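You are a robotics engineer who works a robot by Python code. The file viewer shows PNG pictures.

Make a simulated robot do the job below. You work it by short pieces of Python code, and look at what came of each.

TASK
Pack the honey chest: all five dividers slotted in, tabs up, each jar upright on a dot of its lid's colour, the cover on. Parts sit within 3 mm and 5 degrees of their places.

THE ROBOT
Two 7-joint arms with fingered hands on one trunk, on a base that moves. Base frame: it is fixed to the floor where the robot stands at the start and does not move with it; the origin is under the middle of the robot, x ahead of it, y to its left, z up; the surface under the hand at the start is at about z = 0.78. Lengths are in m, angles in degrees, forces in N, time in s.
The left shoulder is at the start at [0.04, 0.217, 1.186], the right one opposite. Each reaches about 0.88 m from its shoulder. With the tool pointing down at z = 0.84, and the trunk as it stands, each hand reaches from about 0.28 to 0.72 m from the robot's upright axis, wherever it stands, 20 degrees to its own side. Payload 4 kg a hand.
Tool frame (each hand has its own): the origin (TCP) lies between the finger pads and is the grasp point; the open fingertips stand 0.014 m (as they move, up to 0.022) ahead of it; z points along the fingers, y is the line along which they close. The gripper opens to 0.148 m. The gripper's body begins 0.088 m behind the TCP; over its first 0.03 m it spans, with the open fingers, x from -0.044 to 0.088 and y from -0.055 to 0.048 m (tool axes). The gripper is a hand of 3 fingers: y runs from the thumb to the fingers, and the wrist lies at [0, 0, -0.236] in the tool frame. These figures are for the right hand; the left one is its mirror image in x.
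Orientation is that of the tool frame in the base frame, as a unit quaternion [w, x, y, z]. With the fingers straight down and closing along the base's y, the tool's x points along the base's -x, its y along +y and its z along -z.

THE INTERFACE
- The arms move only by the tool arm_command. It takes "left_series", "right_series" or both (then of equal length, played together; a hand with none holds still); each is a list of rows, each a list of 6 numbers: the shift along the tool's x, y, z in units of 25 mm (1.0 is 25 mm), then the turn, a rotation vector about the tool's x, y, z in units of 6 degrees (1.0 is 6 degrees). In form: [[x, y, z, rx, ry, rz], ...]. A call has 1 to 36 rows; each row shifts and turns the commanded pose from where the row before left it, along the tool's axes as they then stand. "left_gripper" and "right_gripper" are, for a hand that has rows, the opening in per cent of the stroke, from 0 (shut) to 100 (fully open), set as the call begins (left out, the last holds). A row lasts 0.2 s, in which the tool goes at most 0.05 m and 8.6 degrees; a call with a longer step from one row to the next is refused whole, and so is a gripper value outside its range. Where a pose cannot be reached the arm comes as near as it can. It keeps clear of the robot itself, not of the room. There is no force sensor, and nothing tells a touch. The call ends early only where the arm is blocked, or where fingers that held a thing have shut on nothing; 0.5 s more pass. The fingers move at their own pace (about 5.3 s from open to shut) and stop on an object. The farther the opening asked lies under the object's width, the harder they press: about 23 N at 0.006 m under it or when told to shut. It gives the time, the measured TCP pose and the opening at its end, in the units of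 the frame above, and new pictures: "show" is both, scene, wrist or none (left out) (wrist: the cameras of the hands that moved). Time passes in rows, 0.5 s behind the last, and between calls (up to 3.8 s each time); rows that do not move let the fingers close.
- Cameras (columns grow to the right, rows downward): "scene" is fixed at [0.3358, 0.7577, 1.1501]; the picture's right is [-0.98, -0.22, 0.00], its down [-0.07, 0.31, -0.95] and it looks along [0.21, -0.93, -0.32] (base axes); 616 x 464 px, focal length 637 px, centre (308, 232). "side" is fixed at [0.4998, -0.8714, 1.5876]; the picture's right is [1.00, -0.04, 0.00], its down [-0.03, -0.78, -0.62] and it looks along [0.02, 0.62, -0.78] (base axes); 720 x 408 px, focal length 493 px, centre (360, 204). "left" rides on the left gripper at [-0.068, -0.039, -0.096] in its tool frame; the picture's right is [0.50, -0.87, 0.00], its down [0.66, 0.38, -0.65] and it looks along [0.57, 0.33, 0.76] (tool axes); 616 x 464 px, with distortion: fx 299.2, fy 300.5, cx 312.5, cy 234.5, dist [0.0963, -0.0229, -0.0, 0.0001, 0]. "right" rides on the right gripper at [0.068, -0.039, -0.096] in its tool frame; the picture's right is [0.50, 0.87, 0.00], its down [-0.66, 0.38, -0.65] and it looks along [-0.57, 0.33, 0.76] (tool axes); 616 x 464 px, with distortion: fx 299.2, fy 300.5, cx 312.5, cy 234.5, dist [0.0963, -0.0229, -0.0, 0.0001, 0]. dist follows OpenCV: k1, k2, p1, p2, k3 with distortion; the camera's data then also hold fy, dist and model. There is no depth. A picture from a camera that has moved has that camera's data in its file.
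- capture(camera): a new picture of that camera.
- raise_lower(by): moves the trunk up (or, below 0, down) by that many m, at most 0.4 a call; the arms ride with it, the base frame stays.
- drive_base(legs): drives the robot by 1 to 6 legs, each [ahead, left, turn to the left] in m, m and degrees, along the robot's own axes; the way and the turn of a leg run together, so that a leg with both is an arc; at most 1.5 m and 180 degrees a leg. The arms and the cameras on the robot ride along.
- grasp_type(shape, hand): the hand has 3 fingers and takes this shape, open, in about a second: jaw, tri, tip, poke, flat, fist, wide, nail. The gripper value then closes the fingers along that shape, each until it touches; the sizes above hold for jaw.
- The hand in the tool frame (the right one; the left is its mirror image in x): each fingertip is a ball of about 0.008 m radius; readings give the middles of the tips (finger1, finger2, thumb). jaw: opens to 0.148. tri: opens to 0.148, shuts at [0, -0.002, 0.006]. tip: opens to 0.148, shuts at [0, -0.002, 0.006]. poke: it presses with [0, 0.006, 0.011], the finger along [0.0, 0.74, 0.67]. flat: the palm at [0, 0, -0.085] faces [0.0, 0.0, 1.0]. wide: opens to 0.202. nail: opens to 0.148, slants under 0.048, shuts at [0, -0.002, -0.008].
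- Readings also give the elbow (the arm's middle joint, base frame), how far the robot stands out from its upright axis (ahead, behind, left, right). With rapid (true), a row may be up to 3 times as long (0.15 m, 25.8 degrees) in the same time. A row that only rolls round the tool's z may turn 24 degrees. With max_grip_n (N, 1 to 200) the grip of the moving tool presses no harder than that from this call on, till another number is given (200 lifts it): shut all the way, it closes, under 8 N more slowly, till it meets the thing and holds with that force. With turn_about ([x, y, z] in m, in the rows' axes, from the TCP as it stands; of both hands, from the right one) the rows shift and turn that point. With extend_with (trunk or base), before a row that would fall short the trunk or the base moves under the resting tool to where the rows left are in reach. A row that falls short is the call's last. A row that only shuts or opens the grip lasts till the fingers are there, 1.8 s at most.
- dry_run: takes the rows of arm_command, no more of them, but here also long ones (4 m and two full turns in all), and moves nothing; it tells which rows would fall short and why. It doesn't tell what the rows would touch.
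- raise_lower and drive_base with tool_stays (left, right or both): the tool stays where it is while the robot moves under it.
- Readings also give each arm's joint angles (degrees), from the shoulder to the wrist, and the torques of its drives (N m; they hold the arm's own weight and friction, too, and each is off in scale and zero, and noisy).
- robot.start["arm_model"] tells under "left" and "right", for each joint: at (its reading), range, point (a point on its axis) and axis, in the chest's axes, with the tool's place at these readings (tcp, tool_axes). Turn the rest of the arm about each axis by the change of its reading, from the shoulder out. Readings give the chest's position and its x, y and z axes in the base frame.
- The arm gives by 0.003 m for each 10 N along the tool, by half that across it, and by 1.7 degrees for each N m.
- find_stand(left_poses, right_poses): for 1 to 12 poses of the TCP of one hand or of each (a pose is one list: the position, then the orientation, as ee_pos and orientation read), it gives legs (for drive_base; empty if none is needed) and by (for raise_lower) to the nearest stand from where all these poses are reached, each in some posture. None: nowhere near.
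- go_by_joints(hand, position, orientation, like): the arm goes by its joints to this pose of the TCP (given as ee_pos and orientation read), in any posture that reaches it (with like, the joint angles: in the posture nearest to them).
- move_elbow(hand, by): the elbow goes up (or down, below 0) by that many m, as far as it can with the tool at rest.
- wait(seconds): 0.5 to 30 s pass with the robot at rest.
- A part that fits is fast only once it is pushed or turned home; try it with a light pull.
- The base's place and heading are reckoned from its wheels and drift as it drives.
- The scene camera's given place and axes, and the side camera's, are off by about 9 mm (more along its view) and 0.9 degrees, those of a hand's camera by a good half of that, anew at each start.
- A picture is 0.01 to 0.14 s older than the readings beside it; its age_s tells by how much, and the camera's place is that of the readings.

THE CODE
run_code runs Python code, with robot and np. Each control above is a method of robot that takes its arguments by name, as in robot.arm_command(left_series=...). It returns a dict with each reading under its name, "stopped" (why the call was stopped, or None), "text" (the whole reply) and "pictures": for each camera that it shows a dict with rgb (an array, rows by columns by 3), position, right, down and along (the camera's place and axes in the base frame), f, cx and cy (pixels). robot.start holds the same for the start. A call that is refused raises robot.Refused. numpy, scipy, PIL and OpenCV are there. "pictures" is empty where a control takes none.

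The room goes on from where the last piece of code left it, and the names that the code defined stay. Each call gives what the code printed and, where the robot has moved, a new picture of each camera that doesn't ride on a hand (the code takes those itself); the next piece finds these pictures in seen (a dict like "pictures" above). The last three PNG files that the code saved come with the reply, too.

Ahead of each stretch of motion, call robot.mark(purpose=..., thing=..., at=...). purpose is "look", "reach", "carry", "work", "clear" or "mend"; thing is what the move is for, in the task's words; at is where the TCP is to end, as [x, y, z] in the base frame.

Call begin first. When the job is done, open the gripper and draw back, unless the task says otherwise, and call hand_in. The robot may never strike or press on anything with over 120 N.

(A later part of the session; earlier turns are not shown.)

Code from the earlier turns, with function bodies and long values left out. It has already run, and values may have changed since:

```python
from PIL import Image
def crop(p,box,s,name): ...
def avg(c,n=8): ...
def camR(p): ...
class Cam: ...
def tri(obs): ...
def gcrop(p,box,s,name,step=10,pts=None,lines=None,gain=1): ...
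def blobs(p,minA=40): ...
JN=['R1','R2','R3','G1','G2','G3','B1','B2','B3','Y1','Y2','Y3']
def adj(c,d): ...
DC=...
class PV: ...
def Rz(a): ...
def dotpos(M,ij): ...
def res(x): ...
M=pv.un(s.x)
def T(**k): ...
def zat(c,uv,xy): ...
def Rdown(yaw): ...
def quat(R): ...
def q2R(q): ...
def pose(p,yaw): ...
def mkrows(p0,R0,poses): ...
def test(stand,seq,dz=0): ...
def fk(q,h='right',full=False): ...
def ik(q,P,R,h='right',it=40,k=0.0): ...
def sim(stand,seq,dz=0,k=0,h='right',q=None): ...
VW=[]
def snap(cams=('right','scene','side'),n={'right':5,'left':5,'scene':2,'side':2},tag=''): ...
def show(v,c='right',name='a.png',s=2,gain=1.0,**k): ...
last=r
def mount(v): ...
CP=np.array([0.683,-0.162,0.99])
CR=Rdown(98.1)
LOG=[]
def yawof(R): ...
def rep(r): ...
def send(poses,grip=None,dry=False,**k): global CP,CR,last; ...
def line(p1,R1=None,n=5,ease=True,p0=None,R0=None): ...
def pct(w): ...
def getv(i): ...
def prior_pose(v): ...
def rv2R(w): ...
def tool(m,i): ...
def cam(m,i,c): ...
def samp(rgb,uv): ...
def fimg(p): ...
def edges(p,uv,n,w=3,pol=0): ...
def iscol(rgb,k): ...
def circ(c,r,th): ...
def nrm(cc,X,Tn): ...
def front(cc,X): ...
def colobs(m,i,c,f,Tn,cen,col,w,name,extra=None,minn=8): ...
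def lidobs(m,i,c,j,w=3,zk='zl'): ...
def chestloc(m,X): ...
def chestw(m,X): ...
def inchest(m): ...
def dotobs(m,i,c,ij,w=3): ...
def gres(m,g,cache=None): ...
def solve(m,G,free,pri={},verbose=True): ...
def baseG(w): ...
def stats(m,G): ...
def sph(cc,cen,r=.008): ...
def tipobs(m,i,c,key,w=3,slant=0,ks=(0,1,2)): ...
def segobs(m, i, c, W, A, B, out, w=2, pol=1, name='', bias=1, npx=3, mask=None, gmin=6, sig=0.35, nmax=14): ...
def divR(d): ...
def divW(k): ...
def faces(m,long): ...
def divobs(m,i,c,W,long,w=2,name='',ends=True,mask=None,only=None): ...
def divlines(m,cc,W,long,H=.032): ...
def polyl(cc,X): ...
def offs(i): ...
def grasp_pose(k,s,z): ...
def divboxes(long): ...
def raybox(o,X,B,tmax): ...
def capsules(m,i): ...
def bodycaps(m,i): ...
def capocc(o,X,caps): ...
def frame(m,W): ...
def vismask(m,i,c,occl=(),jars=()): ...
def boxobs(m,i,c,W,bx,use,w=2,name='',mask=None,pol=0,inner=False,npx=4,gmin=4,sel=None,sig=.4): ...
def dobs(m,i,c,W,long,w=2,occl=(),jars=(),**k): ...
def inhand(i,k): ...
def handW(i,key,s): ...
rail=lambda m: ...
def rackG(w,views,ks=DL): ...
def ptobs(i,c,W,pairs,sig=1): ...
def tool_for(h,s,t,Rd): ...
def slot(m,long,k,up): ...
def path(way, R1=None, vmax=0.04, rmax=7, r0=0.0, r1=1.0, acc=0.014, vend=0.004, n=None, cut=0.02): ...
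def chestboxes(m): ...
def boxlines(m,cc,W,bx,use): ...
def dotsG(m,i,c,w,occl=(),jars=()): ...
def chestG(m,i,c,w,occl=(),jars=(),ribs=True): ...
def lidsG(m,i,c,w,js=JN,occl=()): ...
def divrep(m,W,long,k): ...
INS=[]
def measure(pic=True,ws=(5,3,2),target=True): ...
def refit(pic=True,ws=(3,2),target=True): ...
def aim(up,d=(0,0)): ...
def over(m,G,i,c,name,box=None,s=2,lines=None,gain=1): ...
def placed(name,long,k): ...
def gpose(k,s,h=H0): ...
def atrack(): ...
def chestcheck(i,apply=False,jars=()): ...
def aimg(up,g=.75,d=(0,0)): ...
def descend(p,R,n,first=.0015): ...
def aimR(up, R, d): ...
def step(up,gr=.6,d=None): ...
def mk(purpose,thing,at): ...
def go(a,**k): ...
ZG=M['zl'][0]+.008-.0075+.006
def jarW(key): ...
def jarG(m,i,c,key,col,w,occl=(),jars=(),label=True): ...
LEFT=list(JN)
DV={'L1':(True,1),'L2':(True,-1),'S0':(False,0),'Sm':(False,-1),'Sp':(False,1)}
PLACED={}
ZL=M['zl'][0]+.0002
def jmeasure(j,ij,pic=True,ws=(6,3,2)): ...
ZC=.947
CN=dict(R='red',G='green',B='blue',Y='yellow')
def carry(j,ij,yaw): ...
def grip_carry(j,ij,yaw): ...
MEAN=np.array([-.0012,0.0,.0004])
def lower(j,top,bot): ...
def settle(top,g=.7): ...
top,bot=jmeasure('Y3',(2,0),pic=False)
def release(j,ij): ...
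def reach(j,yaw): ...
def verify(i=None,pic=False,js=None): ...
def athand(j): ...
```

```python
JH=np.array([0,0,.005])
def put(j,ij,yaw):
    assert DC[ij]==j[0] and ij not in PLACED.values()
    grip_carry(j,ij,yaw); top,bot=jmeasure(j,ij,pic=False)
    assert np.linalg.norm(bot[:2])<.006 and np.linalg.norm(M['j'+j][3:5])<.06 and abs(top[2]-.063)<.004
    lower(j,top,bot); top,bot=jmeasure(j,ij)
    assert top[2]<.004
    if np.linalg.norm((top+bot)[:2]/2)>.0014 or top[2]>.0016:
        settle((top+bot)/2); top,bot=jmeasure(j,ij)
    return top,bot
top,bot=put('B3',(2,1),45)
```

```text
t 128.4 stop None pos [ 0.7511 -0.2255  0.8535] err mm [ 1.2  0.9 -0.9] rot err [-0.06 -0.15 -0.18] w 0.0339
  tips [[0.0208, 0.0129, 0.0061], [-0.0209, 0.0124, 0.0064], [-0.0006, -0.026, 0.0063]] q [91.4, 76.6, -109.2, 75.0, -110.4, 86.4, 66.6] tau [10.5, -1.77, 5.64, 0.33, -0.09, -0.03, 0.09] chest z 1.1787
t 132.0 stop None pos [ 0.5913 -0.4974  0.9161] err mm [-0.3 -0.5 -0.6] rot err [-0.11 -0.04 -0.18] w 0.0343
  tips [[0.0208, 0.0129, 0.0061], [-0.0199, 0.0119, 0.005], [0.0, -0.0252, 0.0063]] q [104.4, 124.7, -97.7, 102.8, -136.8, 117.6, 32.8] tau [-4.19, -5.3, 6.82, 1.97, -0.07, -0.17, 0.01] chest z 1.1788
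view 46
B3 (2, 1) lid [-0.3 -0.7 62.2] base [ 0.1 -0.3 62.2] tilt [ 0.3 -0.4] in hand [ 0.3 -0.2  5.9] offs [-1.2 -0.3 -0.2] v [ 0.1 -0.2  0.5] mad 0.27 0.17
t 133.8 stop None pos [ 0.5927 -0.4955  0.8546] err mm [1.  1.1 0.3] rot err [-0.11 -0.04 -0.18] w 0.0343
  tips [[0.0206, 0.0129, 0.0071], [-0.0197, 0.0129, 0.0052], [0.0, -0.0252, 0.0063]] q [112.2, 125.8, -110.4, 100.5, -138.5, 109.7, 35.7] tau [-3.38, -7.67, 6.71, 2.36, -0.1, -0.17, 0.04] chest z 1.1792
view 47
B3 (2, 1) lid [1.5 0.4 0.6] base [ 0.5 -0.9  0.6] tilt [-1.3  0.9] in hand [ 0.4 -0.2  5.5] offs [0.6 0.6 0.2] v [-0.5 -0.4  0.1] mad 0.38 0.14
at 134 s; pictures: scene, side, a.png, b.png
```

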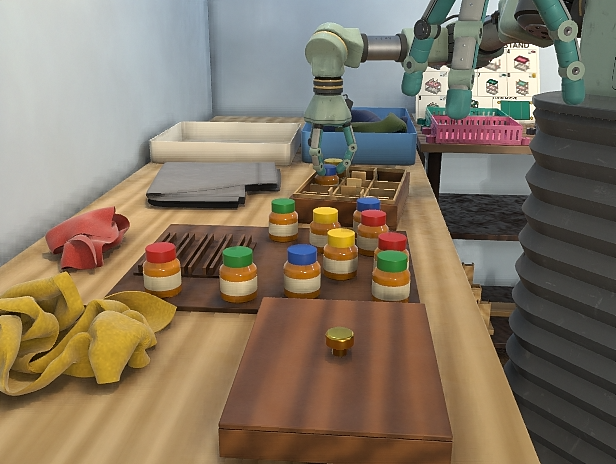

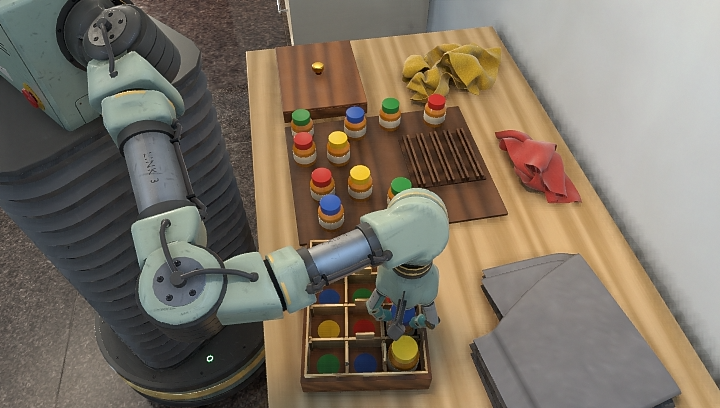

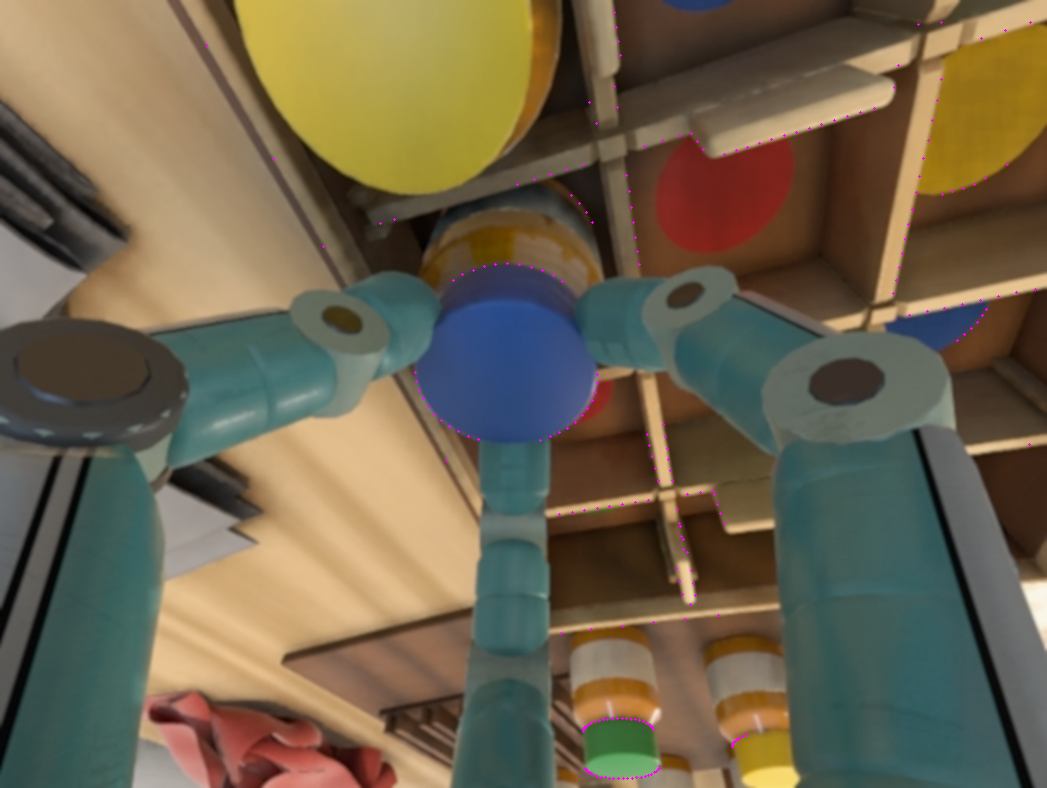

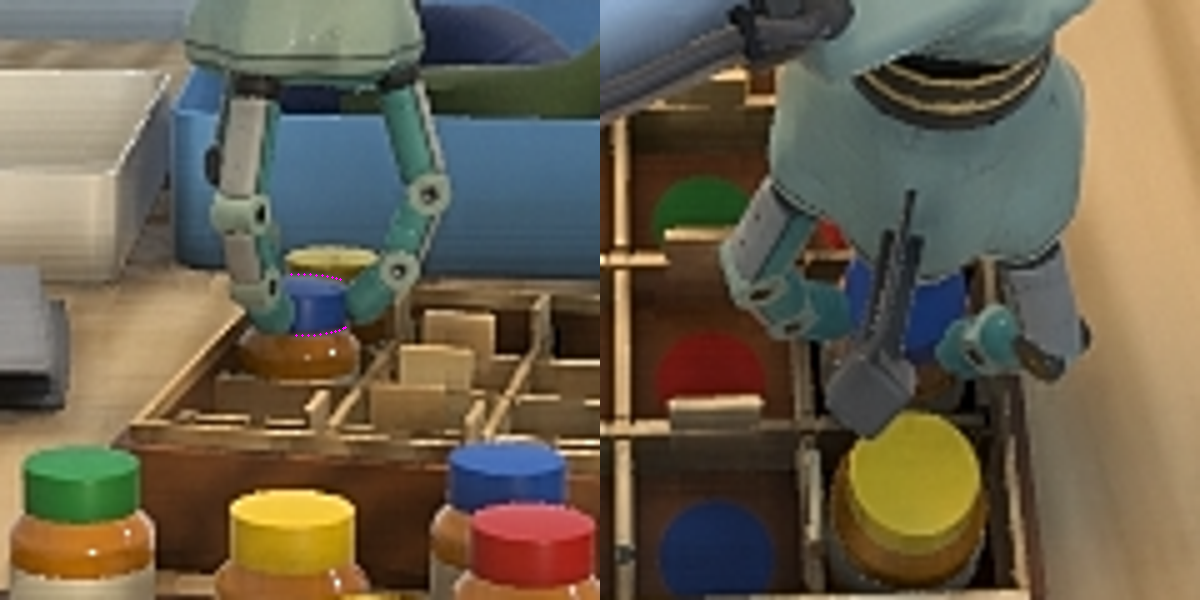

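```python
print(last['right_elbow'])
def put(j,ij,yaw):
    assert DC[ij]==j[0] and ij not in PLACED.values()
    grip_carry(j,ij,yaw); top,bot=jmeasure(j,ij,pic=False)
    tl=np.linalg.norm(M['j'+j][3:5]); lean=(bot-top)*(tl<=.012)
    assert np.linalg.norm(bot[:2])<.006 and tl<.06 and abs(top[2]-.063)<.004
    lower(j,top,bot); top,_=jmeasure(j,ij)
    assert top[2]<.004
    if np.linalg.norm((top+lean)[:2])>.0015 or top[2]>.0016:
        settle(top+lean); top,_=jmeasure(j,ij)
    print('base',((top+lean)*1e3).round(1),'elbow',last['right_elbow'])
    return top+lean
settle(top+[.0004,.0004,0]); top,bot=jmeasure('B3',(2,1),pic=False)
```

```text
[0.3269, -0.5914, 1.0951]
t 134.4 stop None pos [ 0.5928 -0.4976  0.8548] err mm [ 2.5 -0.5  0.8] rot err [-0.11 -0.04 -0.18] w 0.0343
  tips [[0.0206, 0.0129, 0.0071], [-0.0197, 0.0129, 0.0052], [0.0, -0.0252, 0.0063]] q [112.1, 126.0, -110.3, 100.4, -138.5, 109.6, 35.5] tau [-4.72, -7.34, 6.91, 1.88, 0.05, -0.13, -0.03] chest z 1.1792
view 48
B3 (2, 1) lid [ 1.1 -0.9  0.6] base [ 0.3 -2.9  0.6] tilt [-2.   0.7] in hand [ 0.5 -0.3  5.3] offs [ 1.5 -0.   0.2] v [-0.7  0.  -0.1] mad 0.42 0.18
at 134 s; pictures: scene, side
```

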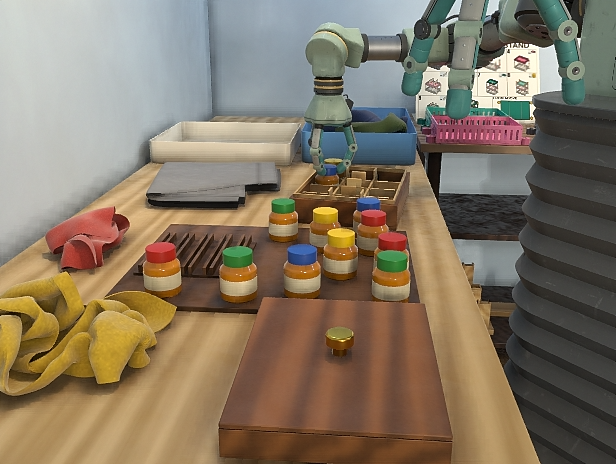

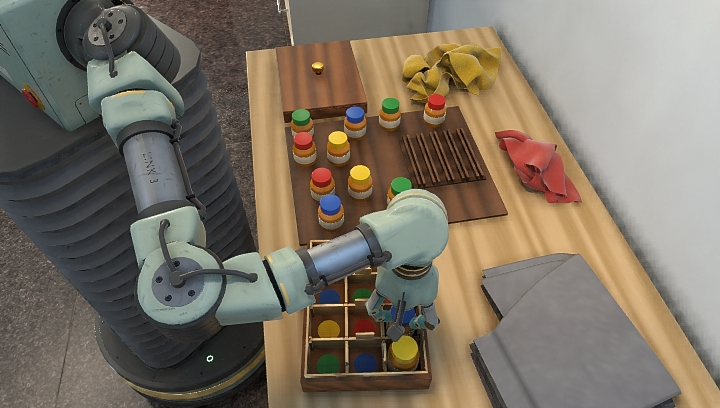

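```python
ims=[np.array(gcrop(VW[i]['right'],(235,85,370,270),4,None,step=20,gain=1.6)) for i in (46,47,48)]
Image.fromarray(np.hstack(ims)).save('a.png')
```

```text
at 134 s; pictures: a.png
```

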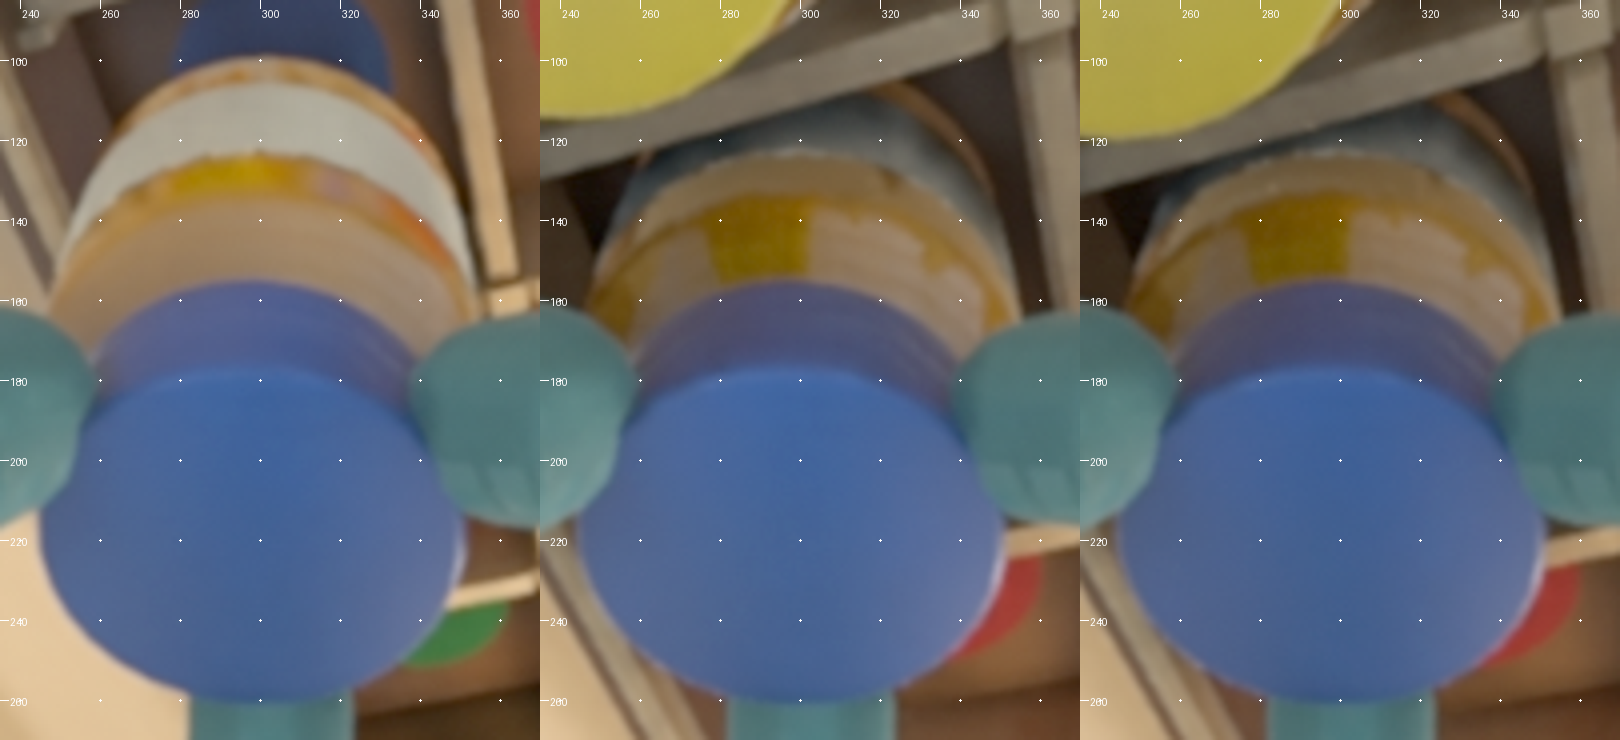

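```python
def jmeasure(j,ij,pic=True,ws=(6,3,2),keep=False):
    global JK
    v=snap(n={'right':4,'scene':1,'side':1}); i=len(VW)-1; M[f'v{i}']=np.zeros(6); p,R=tool(M,i); key='j'+j
    if keep:
        ax=R@JK[1]; M[key]=np.r_[p+R@JK[0],-ax[1],ax[0]]; pr={key:(M[key].copy(),np.array([.003,.003,.001,.002,.002]))}
    else: M[key]=np.r_[p+R@JH,0,0]; pr={key:(M[key].copy(),np.array([.003,.003,.003,.04,.04]))}
    CB=[(chestw,chestboxes)]; oth=lambda q:[M['j'+s] for s in JN if s!=q]
    for w in ws:
        G=chestG(M,i,'right',w,INS,oth(None),ribs=False)
        for n,(k,(lg,_)) in enumerate(DV.items()):
            G+=dobs(M,i,'right',divW(k),lg,min(w,4),CB+INS[:n]+INS[n+1:],oth(None),pol=1,sel=lambda k,N:N[2]>=0,sig=1.2,npx=8)
        for q in LEFT:
            if q!=j: G+=jarG(M,i,'right','j'+q,q[0],min(w,4),CB,oth(q),label=False)
        GH=sum([jarG(M,i,c,key,j[0],w if c=='right' else 2,CB+INS,oth(j),label=not keep) for c in('right','scene','side')],[])
        for g in G+GH: g['c0']=max(.6,w/4)
        solve(M,G+GH,[f'v{i}',key],pr,verbose=False)
    p,R=tool(M,i); dp,dr=offs(i); c=np.r_[dotpos(M,ij)[:2],ZL]
    if not keep: JK=(R.T@(M[key][:3]-p),R.T@rv2R(np.r_[M[key][3:5],0])[:,2])
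    top=M[key][:3]-c; bot=jarW(key)(M,np.array([0,0,-.058]))-c+[0,0,.058]
    e=lambda G:np.median(np.abs(np.concatenate([gres(M,g) for g in G])))
    print(j,ij,'lid',(top*1e3).round(1),'base',(bot*1e3).round(1),'tilt',np.degrees(M[key][3:]).round(1),'in hand',(R.T@(M[key][:3]-p)*1e3).round(1),'offs',(dp*1e3).round(1),'v',(M[f'v{i}'][:3]*1e3).round(1),'mad %.2f %.2f'%(e(G),e(GH)))
    if pic: over(M,G+GH,i,'right','a.png',s=1.5,gain=1.2)
    return top,bot
def put(j,ij,yaw):
    assert DC[ij]==j[0] and ij not in PLACED.values()
    grip_carry(j,ij,yaw); top,bot=jmeasure(j,ij,pic=False)
    assert np.linalg.norm(bot[:2])<.006 and np.linalg.norm(M['j'+j][3:5])<.06 and abs(top[2]-.063)<.004
    lower(j,top,bot); top,bot=jmeasure(j,ij,keep=True)
    assert top[2]<.004
    if np.linalg.norm(bot[:2])>.0016 or top[2]>.0018:
        settle(bot); top,bot=jmeasure(j,ij,keep=True)
    print('elbow',last['right_elbow'],last['right_joint angles']); return bot
def rep(r):
    print('t',r['time'],'stop',r['stopped'],'err mm',((np.array(r['right_ee_pos'])-CP)*1e3).round(1),'w',r['right_width'],'r',(np.linalg.norm(np.array(r['right_fingertips'])[:,:2],axis=1)*1e3).round(1))
MEAN=np.array([-.0003,-.0003,.0004]); BIAS=np.array([.0003,.0003,0])
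release('B3',(2,1)); reach('R3',60); verify(); d=athand('R3'); show(VW[-1],s=1.2); print(last['right_elbow'],last['right_joint angles'])
```

```text
t 135.7 stop None err mm [ 2.4 -0.6  1.3] w 0.0456 r [31.2 30.9 30.9]
t 140.8 stop None err mm [ 2.8 -1.1  0.5] w 0.05 r [33.  33.1 33.5]
view 49
Y3 (2, 0) off dot mm [-0.1  0.6] n 40 | B3 (2, 1) off dot mm [ 1.3 -0.8] n 48 | 
lid in tool [0.6 2.4 6.2] mad 0.26
[0.5619, -0.1978, 1.1734] [92.1, 44.5, -113.5, 62.3, -102.5, 84.6, 70.4]
at 141 s; pictures: scene, side, a.png
```

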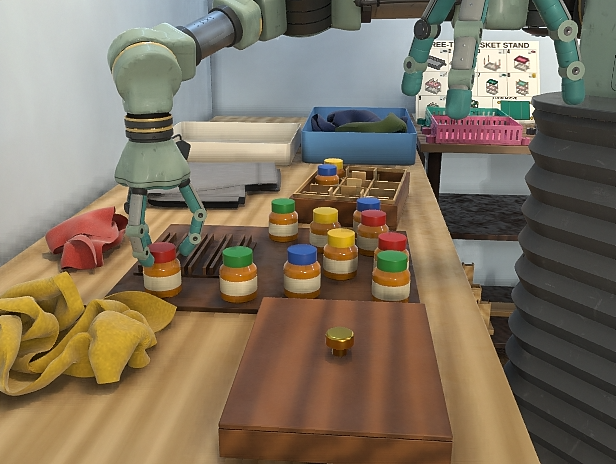

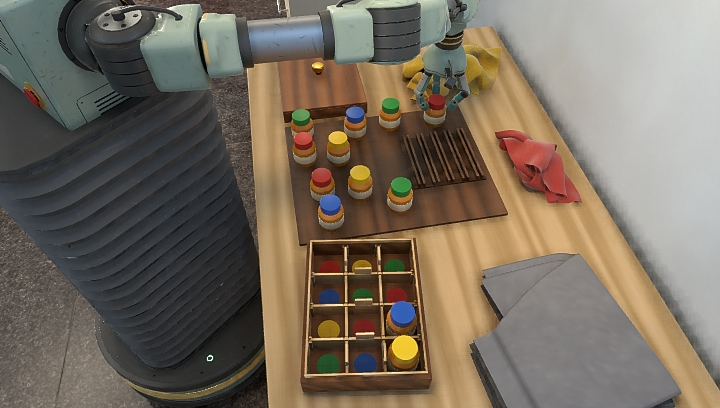

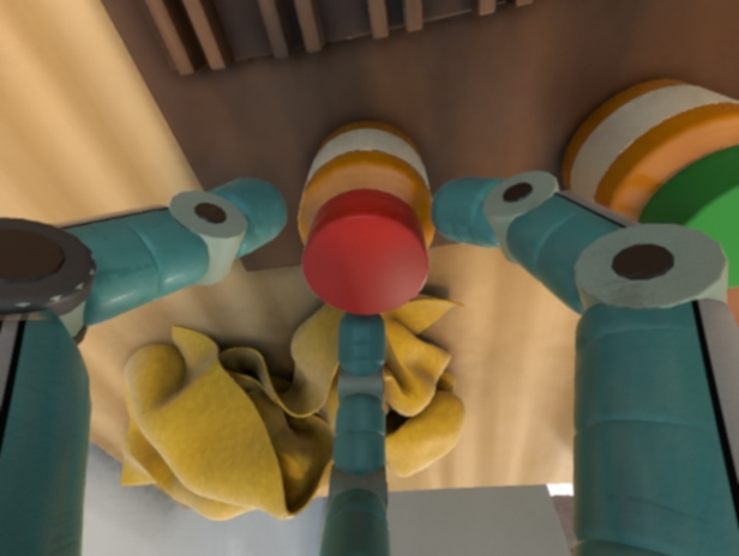

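```python
def upd():
    global MEAN,BIAS
    E=np.array([np.array(l[2]['right_ee_pos'])-l[0] for l in LOG[-7:]]); w=.75**np.arange(len(E))[::-1]
    MEAN=(E*w[:,None]).sum(0)/w.sum()-[.0007,.0003,.0003]; BIAS=-MEAN*[1,1,0]; print('mean offset',(MEAN*1e3).round(1))
upd(); bot=put('R3',(2,2),45)
```

```text
mean offset [ 1.2 -0.6  0.2]
t 142.3 stop None err mm [ 3.4 -2.  -1.7] w 0.0344 r [25.2 25.  22.2]
t 146.7 stop None err mm [1.7 0.3 2.6] w 0.0344 r [23.  26.3 22.2]
view 50
R3 (2, 2) lid [-1.5  2.4 59.6] base [-1.2  0.7 59.6] tilt [-1.7 -0.2] in hand [-1.8  1.3 10.6] offs [-0.6 -0.4  1.9] v [-0.7 -0.5 -0.5] mad 0.26 0.18
t 148.7 stop None err mm [-1.4  0.4  1. ] w 0.0334 r [23.4 26.3 22.2]
view 51
R3 (2, 2) lid [-2.6  0.1  0.1] base [-2.8 -0.1  0.1] tilt [-0.2  0.2] in hand [-1.8  1.3 11. ] offs [-2.1 -0.6  1. ] v [-0.5 -0.8 -0.1] mad 0.28 0.17
t 149.5 stop None err mm [-1.  -0.3  0.4] w 0.034 r [23.4 26.3 22.2]
view 52
R3 (2, 2) lid [-0.6 -0.4  0.2] base [-0.8 -0.6  0.2] tilt [-0.2  0.2] in hand [-1.7  1.2 10.8] offs [-1.9 -1.1  1. ] v [-1.  -0.9  0.3] mad 0.30 0.16
elbow [0.3445, -0.5776, 1.0866] [119.0, 124.0, -115.3, 106.4, -141.4, 114.0, 42.2]
at 149 s; pictures: scene, side, a.png
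```

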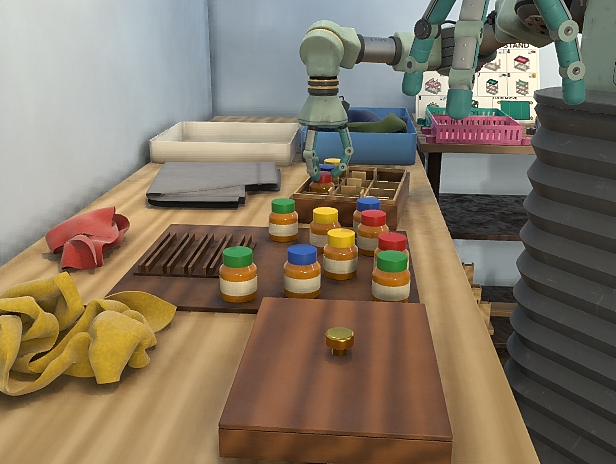

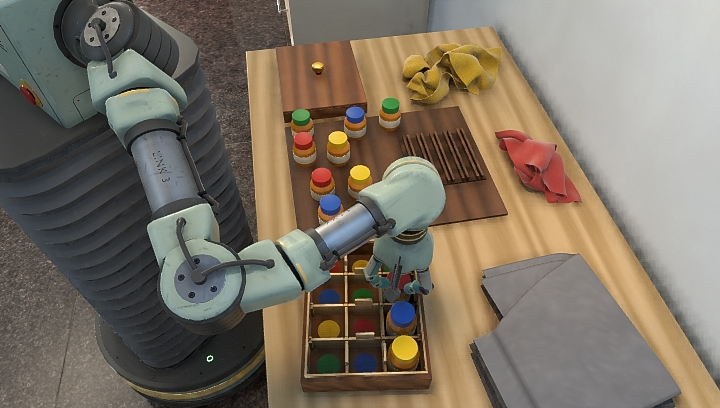

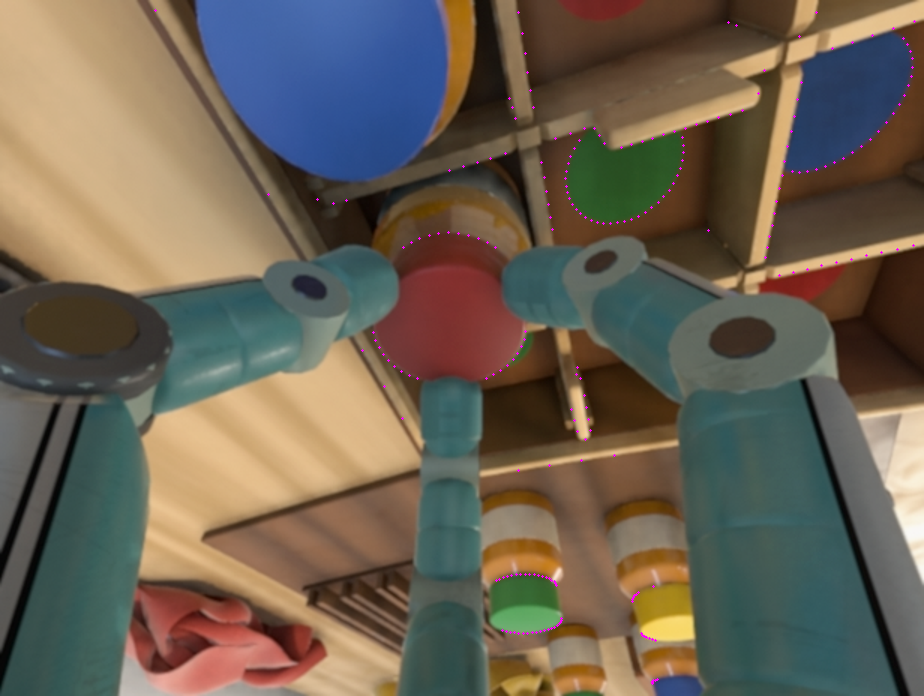

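```python
release('R3',(2,2))
def reach(j,yaw,dz=-.001):
    upd(); gp=np.r_[M['j'+j][:2],ZG+dz]-.5*MEAN
    mk('reach',CN[j[0]]+' jar',gp)
    return go(path([np.r_[CP[:2],.905],np.r_[gp[:2],.905],gp],Rdown(yaw),r0=.1,r1=.82,rmax=8,cut=.016),grip=pct(.051))
reach('G3',55); verify(); d=athand('G3')
assert np.linalg.norm(d[:2])<.004
r=send([(CP,CR)]*4,grip=0,max_grip_n=200); snap(('right',)); d=athand('G3'); show(VW[-1],s=1.2)
```

```text
t 151.5 stop None err mm [-0.4  0.2 -0.7] w 0.0458 r [31.6 31.6 30.8]
mean offset [-0.4 -0.5  0. ]
t 154.1 stop None err mm [ 0.2  0.5 -2.5] w 0.0506 r [33.7 33.4 34.3]
view 53
Y3 (2, 0) off dot mm [-0.2  0.7] n 40 | B3 (2, 1) off dot mm [ 1.4 -0.8] n 48 | R3 (2, 2) off dot mm [-0.4 -0.2] n 48 | 
lid in tool [-0.3 -0.3  4.2] mad 0.17
t 155.9 stop None err mm [ 0.1  0.1 -3. ] w 0.0349 r [23.5 25.9 25.5]
view 54
lid in tool [-1.   0.1  3.5] mad 0.17
at 156 s; pictures: scene, side, a.png
```

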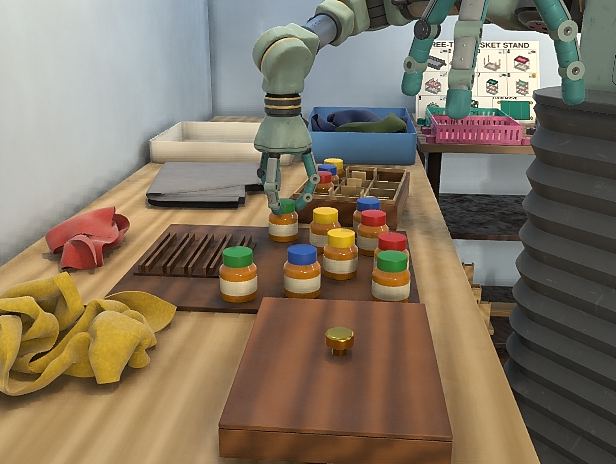

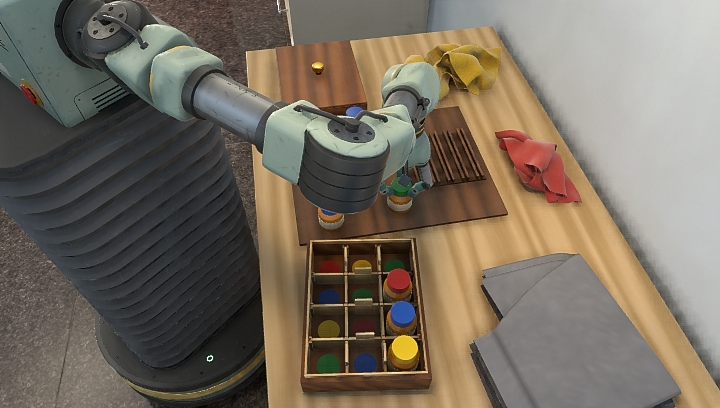

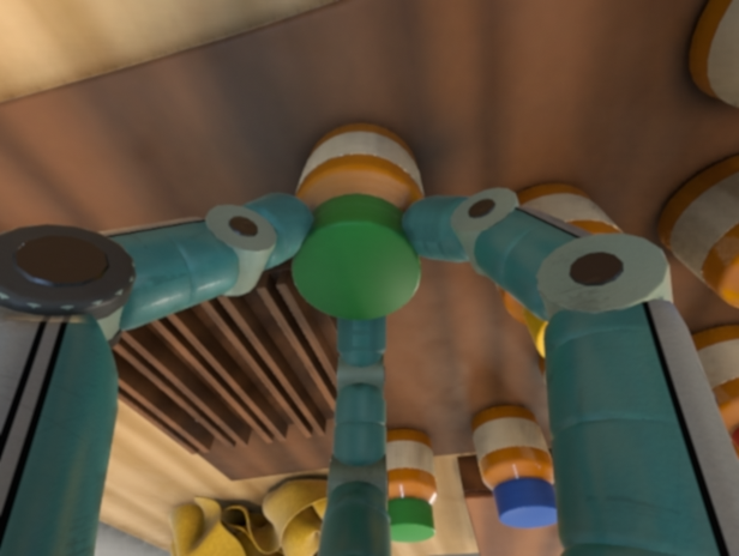

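```python
def carry(j,ij,yaw):
    tp=np.r_[dotpos(M,ij)[:2],ZG]+BIAS-np.r_[(Rdown(yaw)@JH)[:2],0]
    mk('carry',CN[j[0]]+' jar',tp)
    a=path([np.r_[CP[:2],ZC],np.r_[tp[:2],ZC],tp+[0,0,.062]],Rdown(yaw),vmax=.036,acc=.008,r0=.1,r1=.85,cut=.014,rmax=8)
    return go([(CP+[0,0,.002],CR)]+a)
def grip(j):
    global JH
    r=send([(CP,CR)]*4,grip=0,max_grip_n=200); snap(('right',),n={'right':2}); JH=athand(j)
    assert .030<r['right_width']<.041 and JH[2]<.0085
def put(j,ij,yaw):
    assert DC[ij]==j[0] and ij not in PLACED.values()
    upd(); carry(j,ij,yaw); top,bot=jmeasure(j,ij,pic=False)
    assert np.linalg.norm(bot[:2])<.006 and np.linalg.norm(M['j'+j][3:5])<.06 and abs(top[2]-.063)<.007
    lower(j,top-[0,0,.0006],bot-[0,0,.0006]); top,bot=jmeasure(j,ij,keep=True)
    assert top[2]<.004
    if np.linalg.norm(bot[:2])>.0016 or top[2]>.0018:
        settle(bot); top,bot=jmeasure(j,ij,keep=True)
    print('elbow',last['right_elbow'],last['right_joint angles']); return bot
JH=d; bot=put('G3',(2,3),72)
```

```text
mean offset [-0.6 -0.2 -1.6]
t 159.2 stop None err mm [ 1.7 -2.5 -1.8] w 0.0342 r [25.3 24.4 23.7]
view 55
G3 (2, 3) lid [ 1.8 -1.2 63.7] base [ 2.  -1.2 63.7] tilt [ 0.  -0.3] in hand [-0.8  0.2  3.9] offs [ 1.3 -1.2 -0.7] v [-0.1  0.9  0.2] mad 0.24 0.16
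t 161.0 stop None err mm [ 0.8  0.5 -1.2] w 0.0342 r [23.9 24.4 24.8]
view 56
G3 (2, 3) lid [0.1 0.6 0.9] base [0.4 0.7 0.9] tilt [ 0.  -0.3] in hand [-0.8 -0.   3.5] offs [ 0.1  0.1 -1.5] v [-0.4 -0.1 -0.3] mad 0.26 0.18
elbow [0.3869, -0.5673, 1.1251] [112.0, 115.2, -119.8, 113.1, -134.3, 102.1, 36.4]
at 161 s; pictures: scene, side, a.png
```

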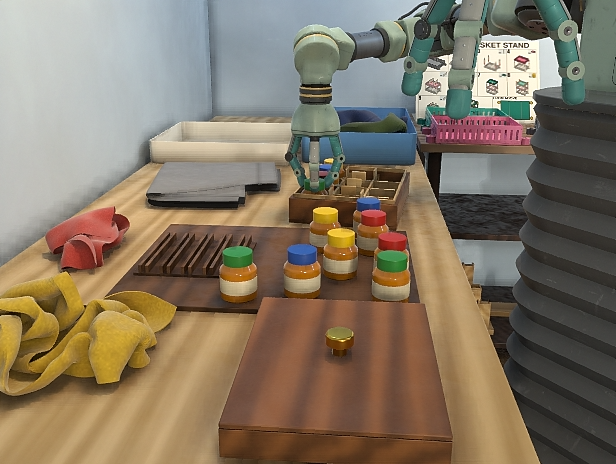

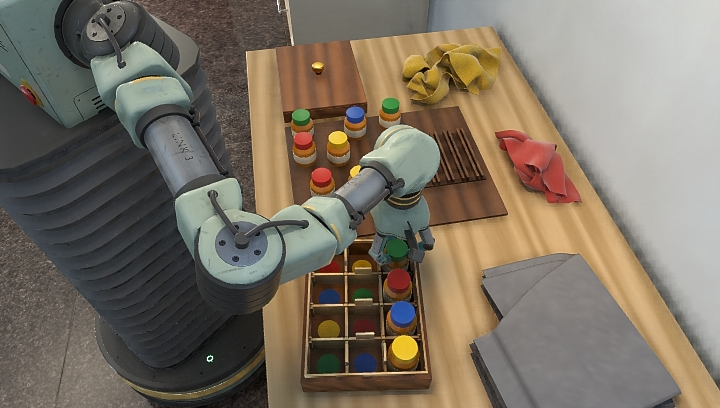

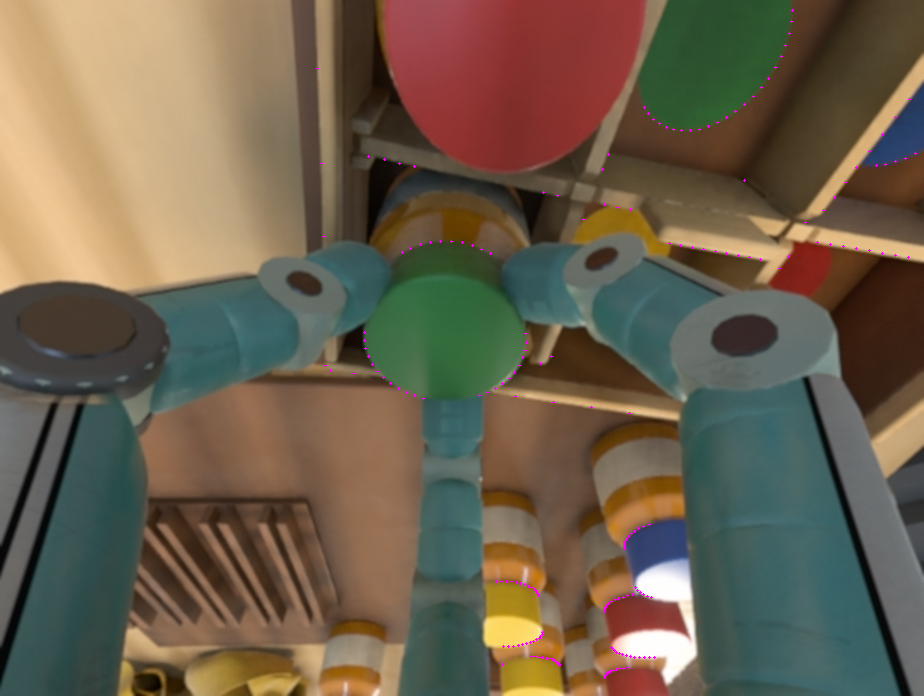

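```python
PLAN=[('B1',45,(1,0),0),('R1',55,(1,1),22),('G2',50,(1,2),22),('Y1',65,(1,3),70),('G1',65,(0,0),40),('Y2',45,(0,1),45),('B2',45,(0,2),45),('R2',45,(0,3),35)]
def seqof(items,dz,dxy=(0,0)):
    o=[]
    for j,y0,ij,y1 in items:
        g=M['j'+j][:2]-dxy; t=dotpos(M,ij)[:2]-dxy
        o+=[(np.r_[g,.905-dz],Rdown(y0)),(np.r_[g,ZG-dz],Rdown(y0)),(np.r_[g,ZC-dz],Rdown(y0)),(np.r_[t,ZC-dz],Rdown(y1)),(np.r_[t,ZG-dz],Rdown(y1)),(np.r_[t,.905-dz],Rdown(y1))]
    return o
for dz,dxy in [(0,(0,0)),(.09,(0,0)),(.14,(0,0)),(0,(-.07,0))]:
    for it in (PLAN[:2],PLAN[2:4],PLAN[4:6],PLAN[5:]):
        r=robot.dry_run(right_series=mkrows(CP,CR,seqof(it,dz,np.array(dxy)))); print(dz,dxy,[x[0] for x in it],r['text'].split('\n')[0][:230])
```

```text
0 (0, 0) ['B1', 'R1'] right hand would fall short: row 7, 8, 9, 10 (row 7: joint 4 at its end (1 is at the shoulder); short by 0.224 m and 25.0 degrees; another posture of the arm reaches the last pose; with extend_with the robot looks for a place from
0 (0, 0) ['G2', 'Y1'] every row is in reach
0 (0, 0) ['G1', 'Y2'] right hand would fall short: row 4, 5, 6, 7 (row 4: joint 4 at its end (1 is at the shoulder); short by 0.478 m and 21.0 degrees; another posture of the arm reaches the last pose; with extend_with the robot looks for a place from 
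0 (0, 0) ['Y2', 'B2', 'R2'] right hand would fall short: row 9, 13, 14, 15, 16 (row 9: joint 4 at its end (1 is at the shoulder); short by 0.044 m and 0.0 degrees; another posture of the arm reaches the last pose; with extend_with the robot looks for a place
0.09 (0, 0) ['B1', 'R1'] right hand would fall short: row 10 (row 10: joint 4 at its end (1 is at the shoulder); short by 0.401 m and 31.0 degrees; another posture of the arm reaches the last pose; with extend_with the robot looks for a place from which t
0.09 (0, 0) ['G2', 'Y1'] every row is in reach
0.09 (0, 0) ['G1', 'Y2'] right hand would fall short: row 4, 5, 6 (row 4: joint 4 at its end (1 is at the shoulder); short by 0.449 m and 20.0 degrees; another posture of the arm reaches the last pose; with extend_with the robot looks for a place from whi
0.09 (0, 0) ['Y2', 'B2', 'R2'] right hand would fall short: row 16 (row 16: joint 4 at its end (1 is at the shoulder); short by 0.167 m and 10.0 degrees; another posture of the arm reaches the last pose; with extend_with the robot looks for a place from which t
0.14 (0, 0) ['B1', 'R1'] every row is in reach
0.14 (0, 0) ['G2', 'Y1'] every row is in reach
0.14 (0, 0) ['G1', 'Y2'] right hand would fall short: row 4 (row 4: joint 4 at its end (1 is at the shoulder); short by 0.393 m and 18.0 degrees; another posture of the arm reaches the last pose; with extend_with the robot looks for a place from which the
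0.14 (0, 0) ['Y2', 'B2', 'R2'] every row is in reach
0 (-0.07, 0) ['B1', 'R1'] every row is in reach
0 (-0.07, 0) ['G2', 'Y1'] every row is in reach
0 (-0.07, 0) ['G1', 'Y2'] every row is in reach
0 (-0.07, 0) ['Y2', 'B2', 'R2'] every row is in reach
at 161 s; pictures: scene, side
```

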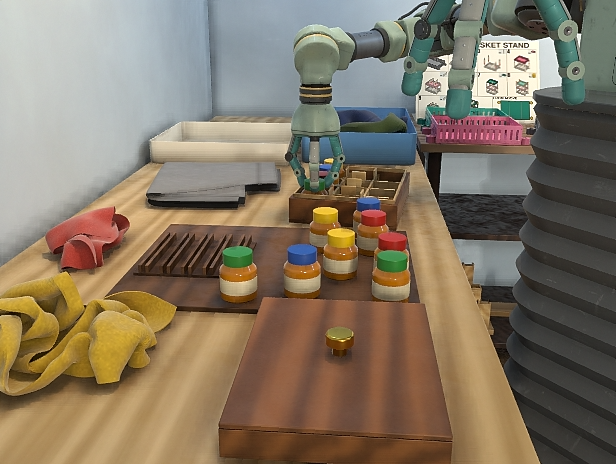

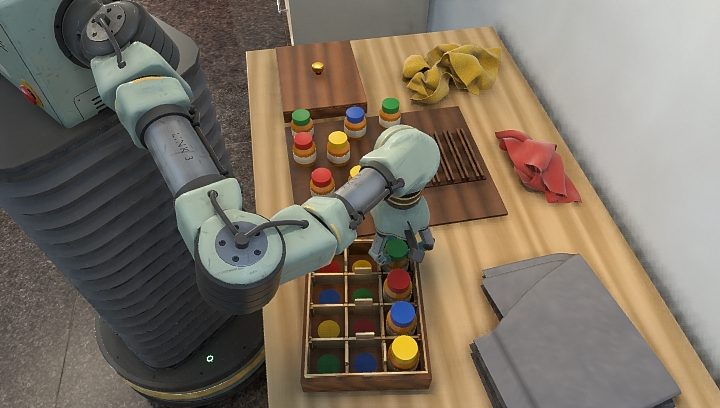

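```python
dxy=np.array([-.085,.03])
for it in (PLAN[:2],PLAN[2:4],PLAN[4:6],PLAN[5:]):
    r=robot.dry_run(right_series=mkrows(CP,CR,seqof(it,0,dxy))); print([x[0] for x in it],r['text'].split('\n')[0][:230])
kn=tri([(cam(M,'s','scene'),np.array([339.7,333.5])),(cam(M,0,'right'),np.array([439.3,302.5]))]); print(kn)
g=kn[0][:2]-dxy; t=M['chest'][:2]-dxy
o=[(np.r_[dotpos(M,(0,3))[:2]-dxy,.905],Rdown(35)),(np.r_[g,.905],Rdown(69)),(np.r_[g,.835],Rdown(69)),(np.r_[g,.935],Rdown(69)),(np.r_[t,.935],Rdown(60)),(np.r_[t,.88],Rdown(60))]
print(robot.dry_run(right_series=mkrows(CP,CR,o))['text'])
```

```text
['B1', 'R1'] every row is in reach
['G2', 'Y1'] every row is in reach
['G1', 'Y2'] every row is in reach
['Y2', 'B2', 'R2'] every row is in reach
(array([0.4275, 0.1822, 0.8405]), [array([ 0.6, -0. ]), array([-0.4,  0.1])])
every row is in reach
right fingertips at the last pose, as now bent (base frame): [[0.595, -0.508, 0.873], [0.614, -0.473, 0.874], [0.637, -0.51, 0.873]]
at 161 s; pictures: scene, side
```

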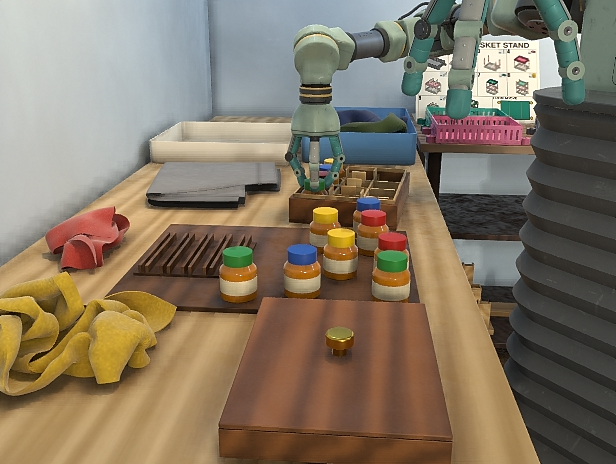

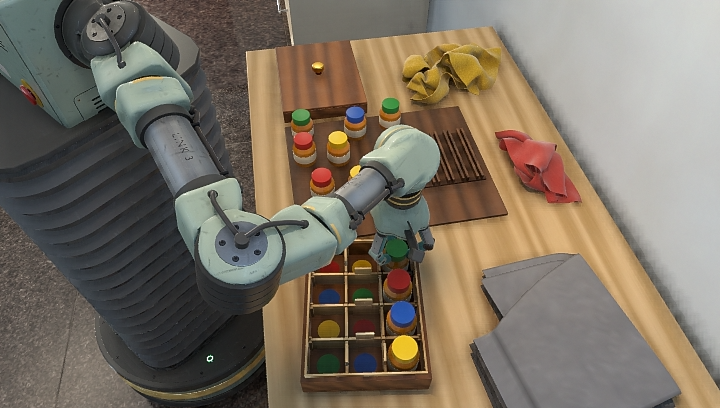

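```python
release('G3',(2,3))
go(line(CP+[0,0,.058],n=4),grip=pct(.051))
mk('reach','blue jar',np.r_[M['B1'],ZG])
b0=last
r=robot.drive_base(legs=[[-0.033,0.084,0]]); last=r; print(r['stopped'],r['robot x, y, heading'],b0['robot x, y, heading'],r['right_ee_pos'],b0['right_ee_pos'])
v=snap(); i=len(VW)-1; M[f'v{i}']=np.zeros(6); CB=[(chestw,chestboxes)]; oth=lambda q:[M['j'+s] for s in JN if s!=q]
for w in (12,6,3,2):
    G=lidsG(M,i,'right',w,LEFT)
    if w<4: G=sum([jarG(M,i,'right','j'+q,q[0],w,CB,oth(q)) for q in LEFT],[])+chestG(M,i,'right',w,INS,oth(None),ribs=False)
    for g in G: g['c0']=max(.6,w/3)
    solve(M,G,[f'v{i}'],{f'v{i}':(np.zeros(6),np.array([.01,.01,.0005,.0013,.0013,.02]))},verbose=w==2)
stats(M,G); over(M,G,i,'right','a.png',s=1.7); iD=i
```

```text
t 162.3 stop None err mm [-0.4  0.1 -1.3] w 0.0444 r [30.1 32.3 31.8]
t 163.6 stop None err mm [ 0.8 -1.6  1.2] w 0.0513 r [34.1 33.6 34. ]
None [-0.0691, -0.1113, 49.2] [0.0159, -0.1454, 49.1] [0.5081, -0.3443, 0.9116] [0.5898, -0.3766, 0.9135]
view 57
cost 53.76690339610774 474
v57 [-0.0001 -0.0011 -0.0002 -0.0003  0.0012 -0.0009] ± [0.0001 0.0001 0.0002 0.0004 0.0006 0.0005]
(57, 'right') 468 mad 0.19
at 165 s; pictures: scene, side, a.png
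```

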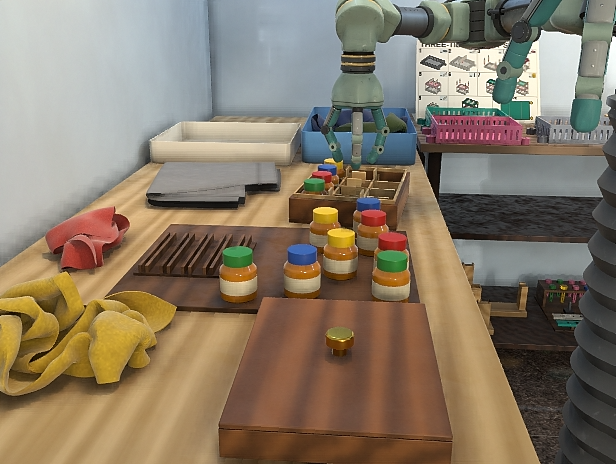

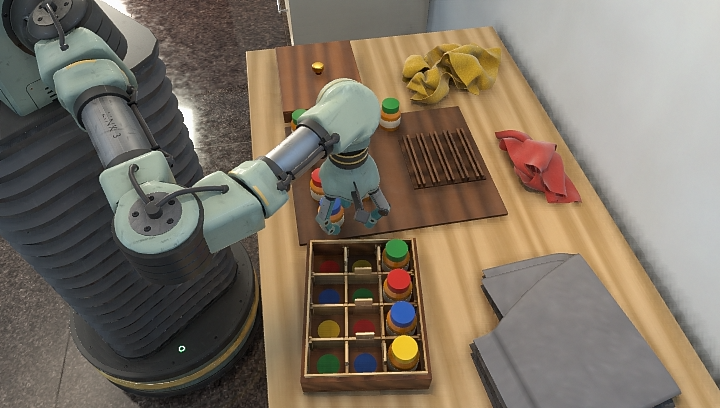

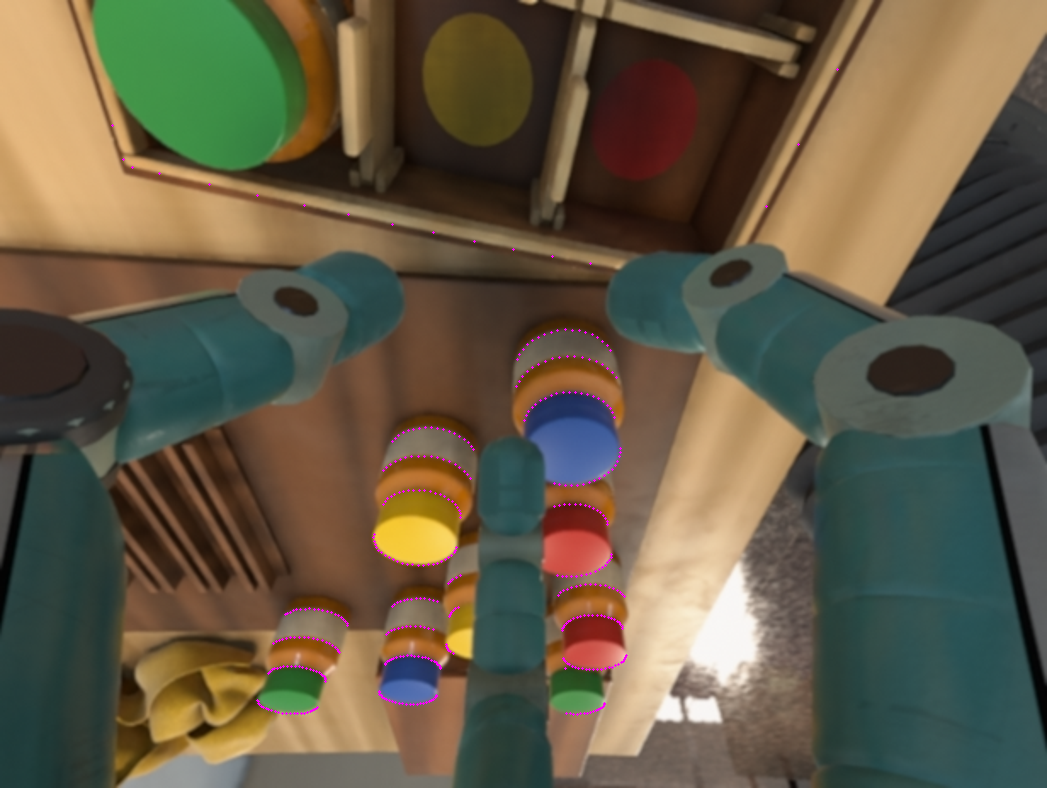

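```python
p,R=tool(M,iD); print(p,yawof(R),CP+[-.085,.0341,0])
CP=np.r_[p[:2]-[.0005,-.0005],CP[2]]; VSIG=np.array([.0008,.0008,.0004,.0013,.0013,.0016])
reach('B2',30,dz=.0003); verify(); d=athand('B2'); show(VW[-1],s=1.2)
```

```text
[ 0.5079 -0.3453  0.911 ] 71.9780109623734 [ 0.504  -0.3409  0.9123]
mean offset [-0.2 -0.9 -1.1]
t 167.7 stop None err mm [0.8 0.2 0.9] w 0.0513 r [34.1 33.6 34. ]
view 58
Y3 (2, 0) off dot mm [-0.1  0.6] n 40 | B3 (2, 1) off dot mm [ 1.3 -0.8] n 48 | R3 (2, 2) off dot mm [-0.5 -0.3] n 48 | G3 (2, 3) off dot mm [0.3 0.9] n 48 | 
lid in tool [0.2 0.3 8. ] mad 0.13
at 168 s; pictures: scene, side, a.png
```

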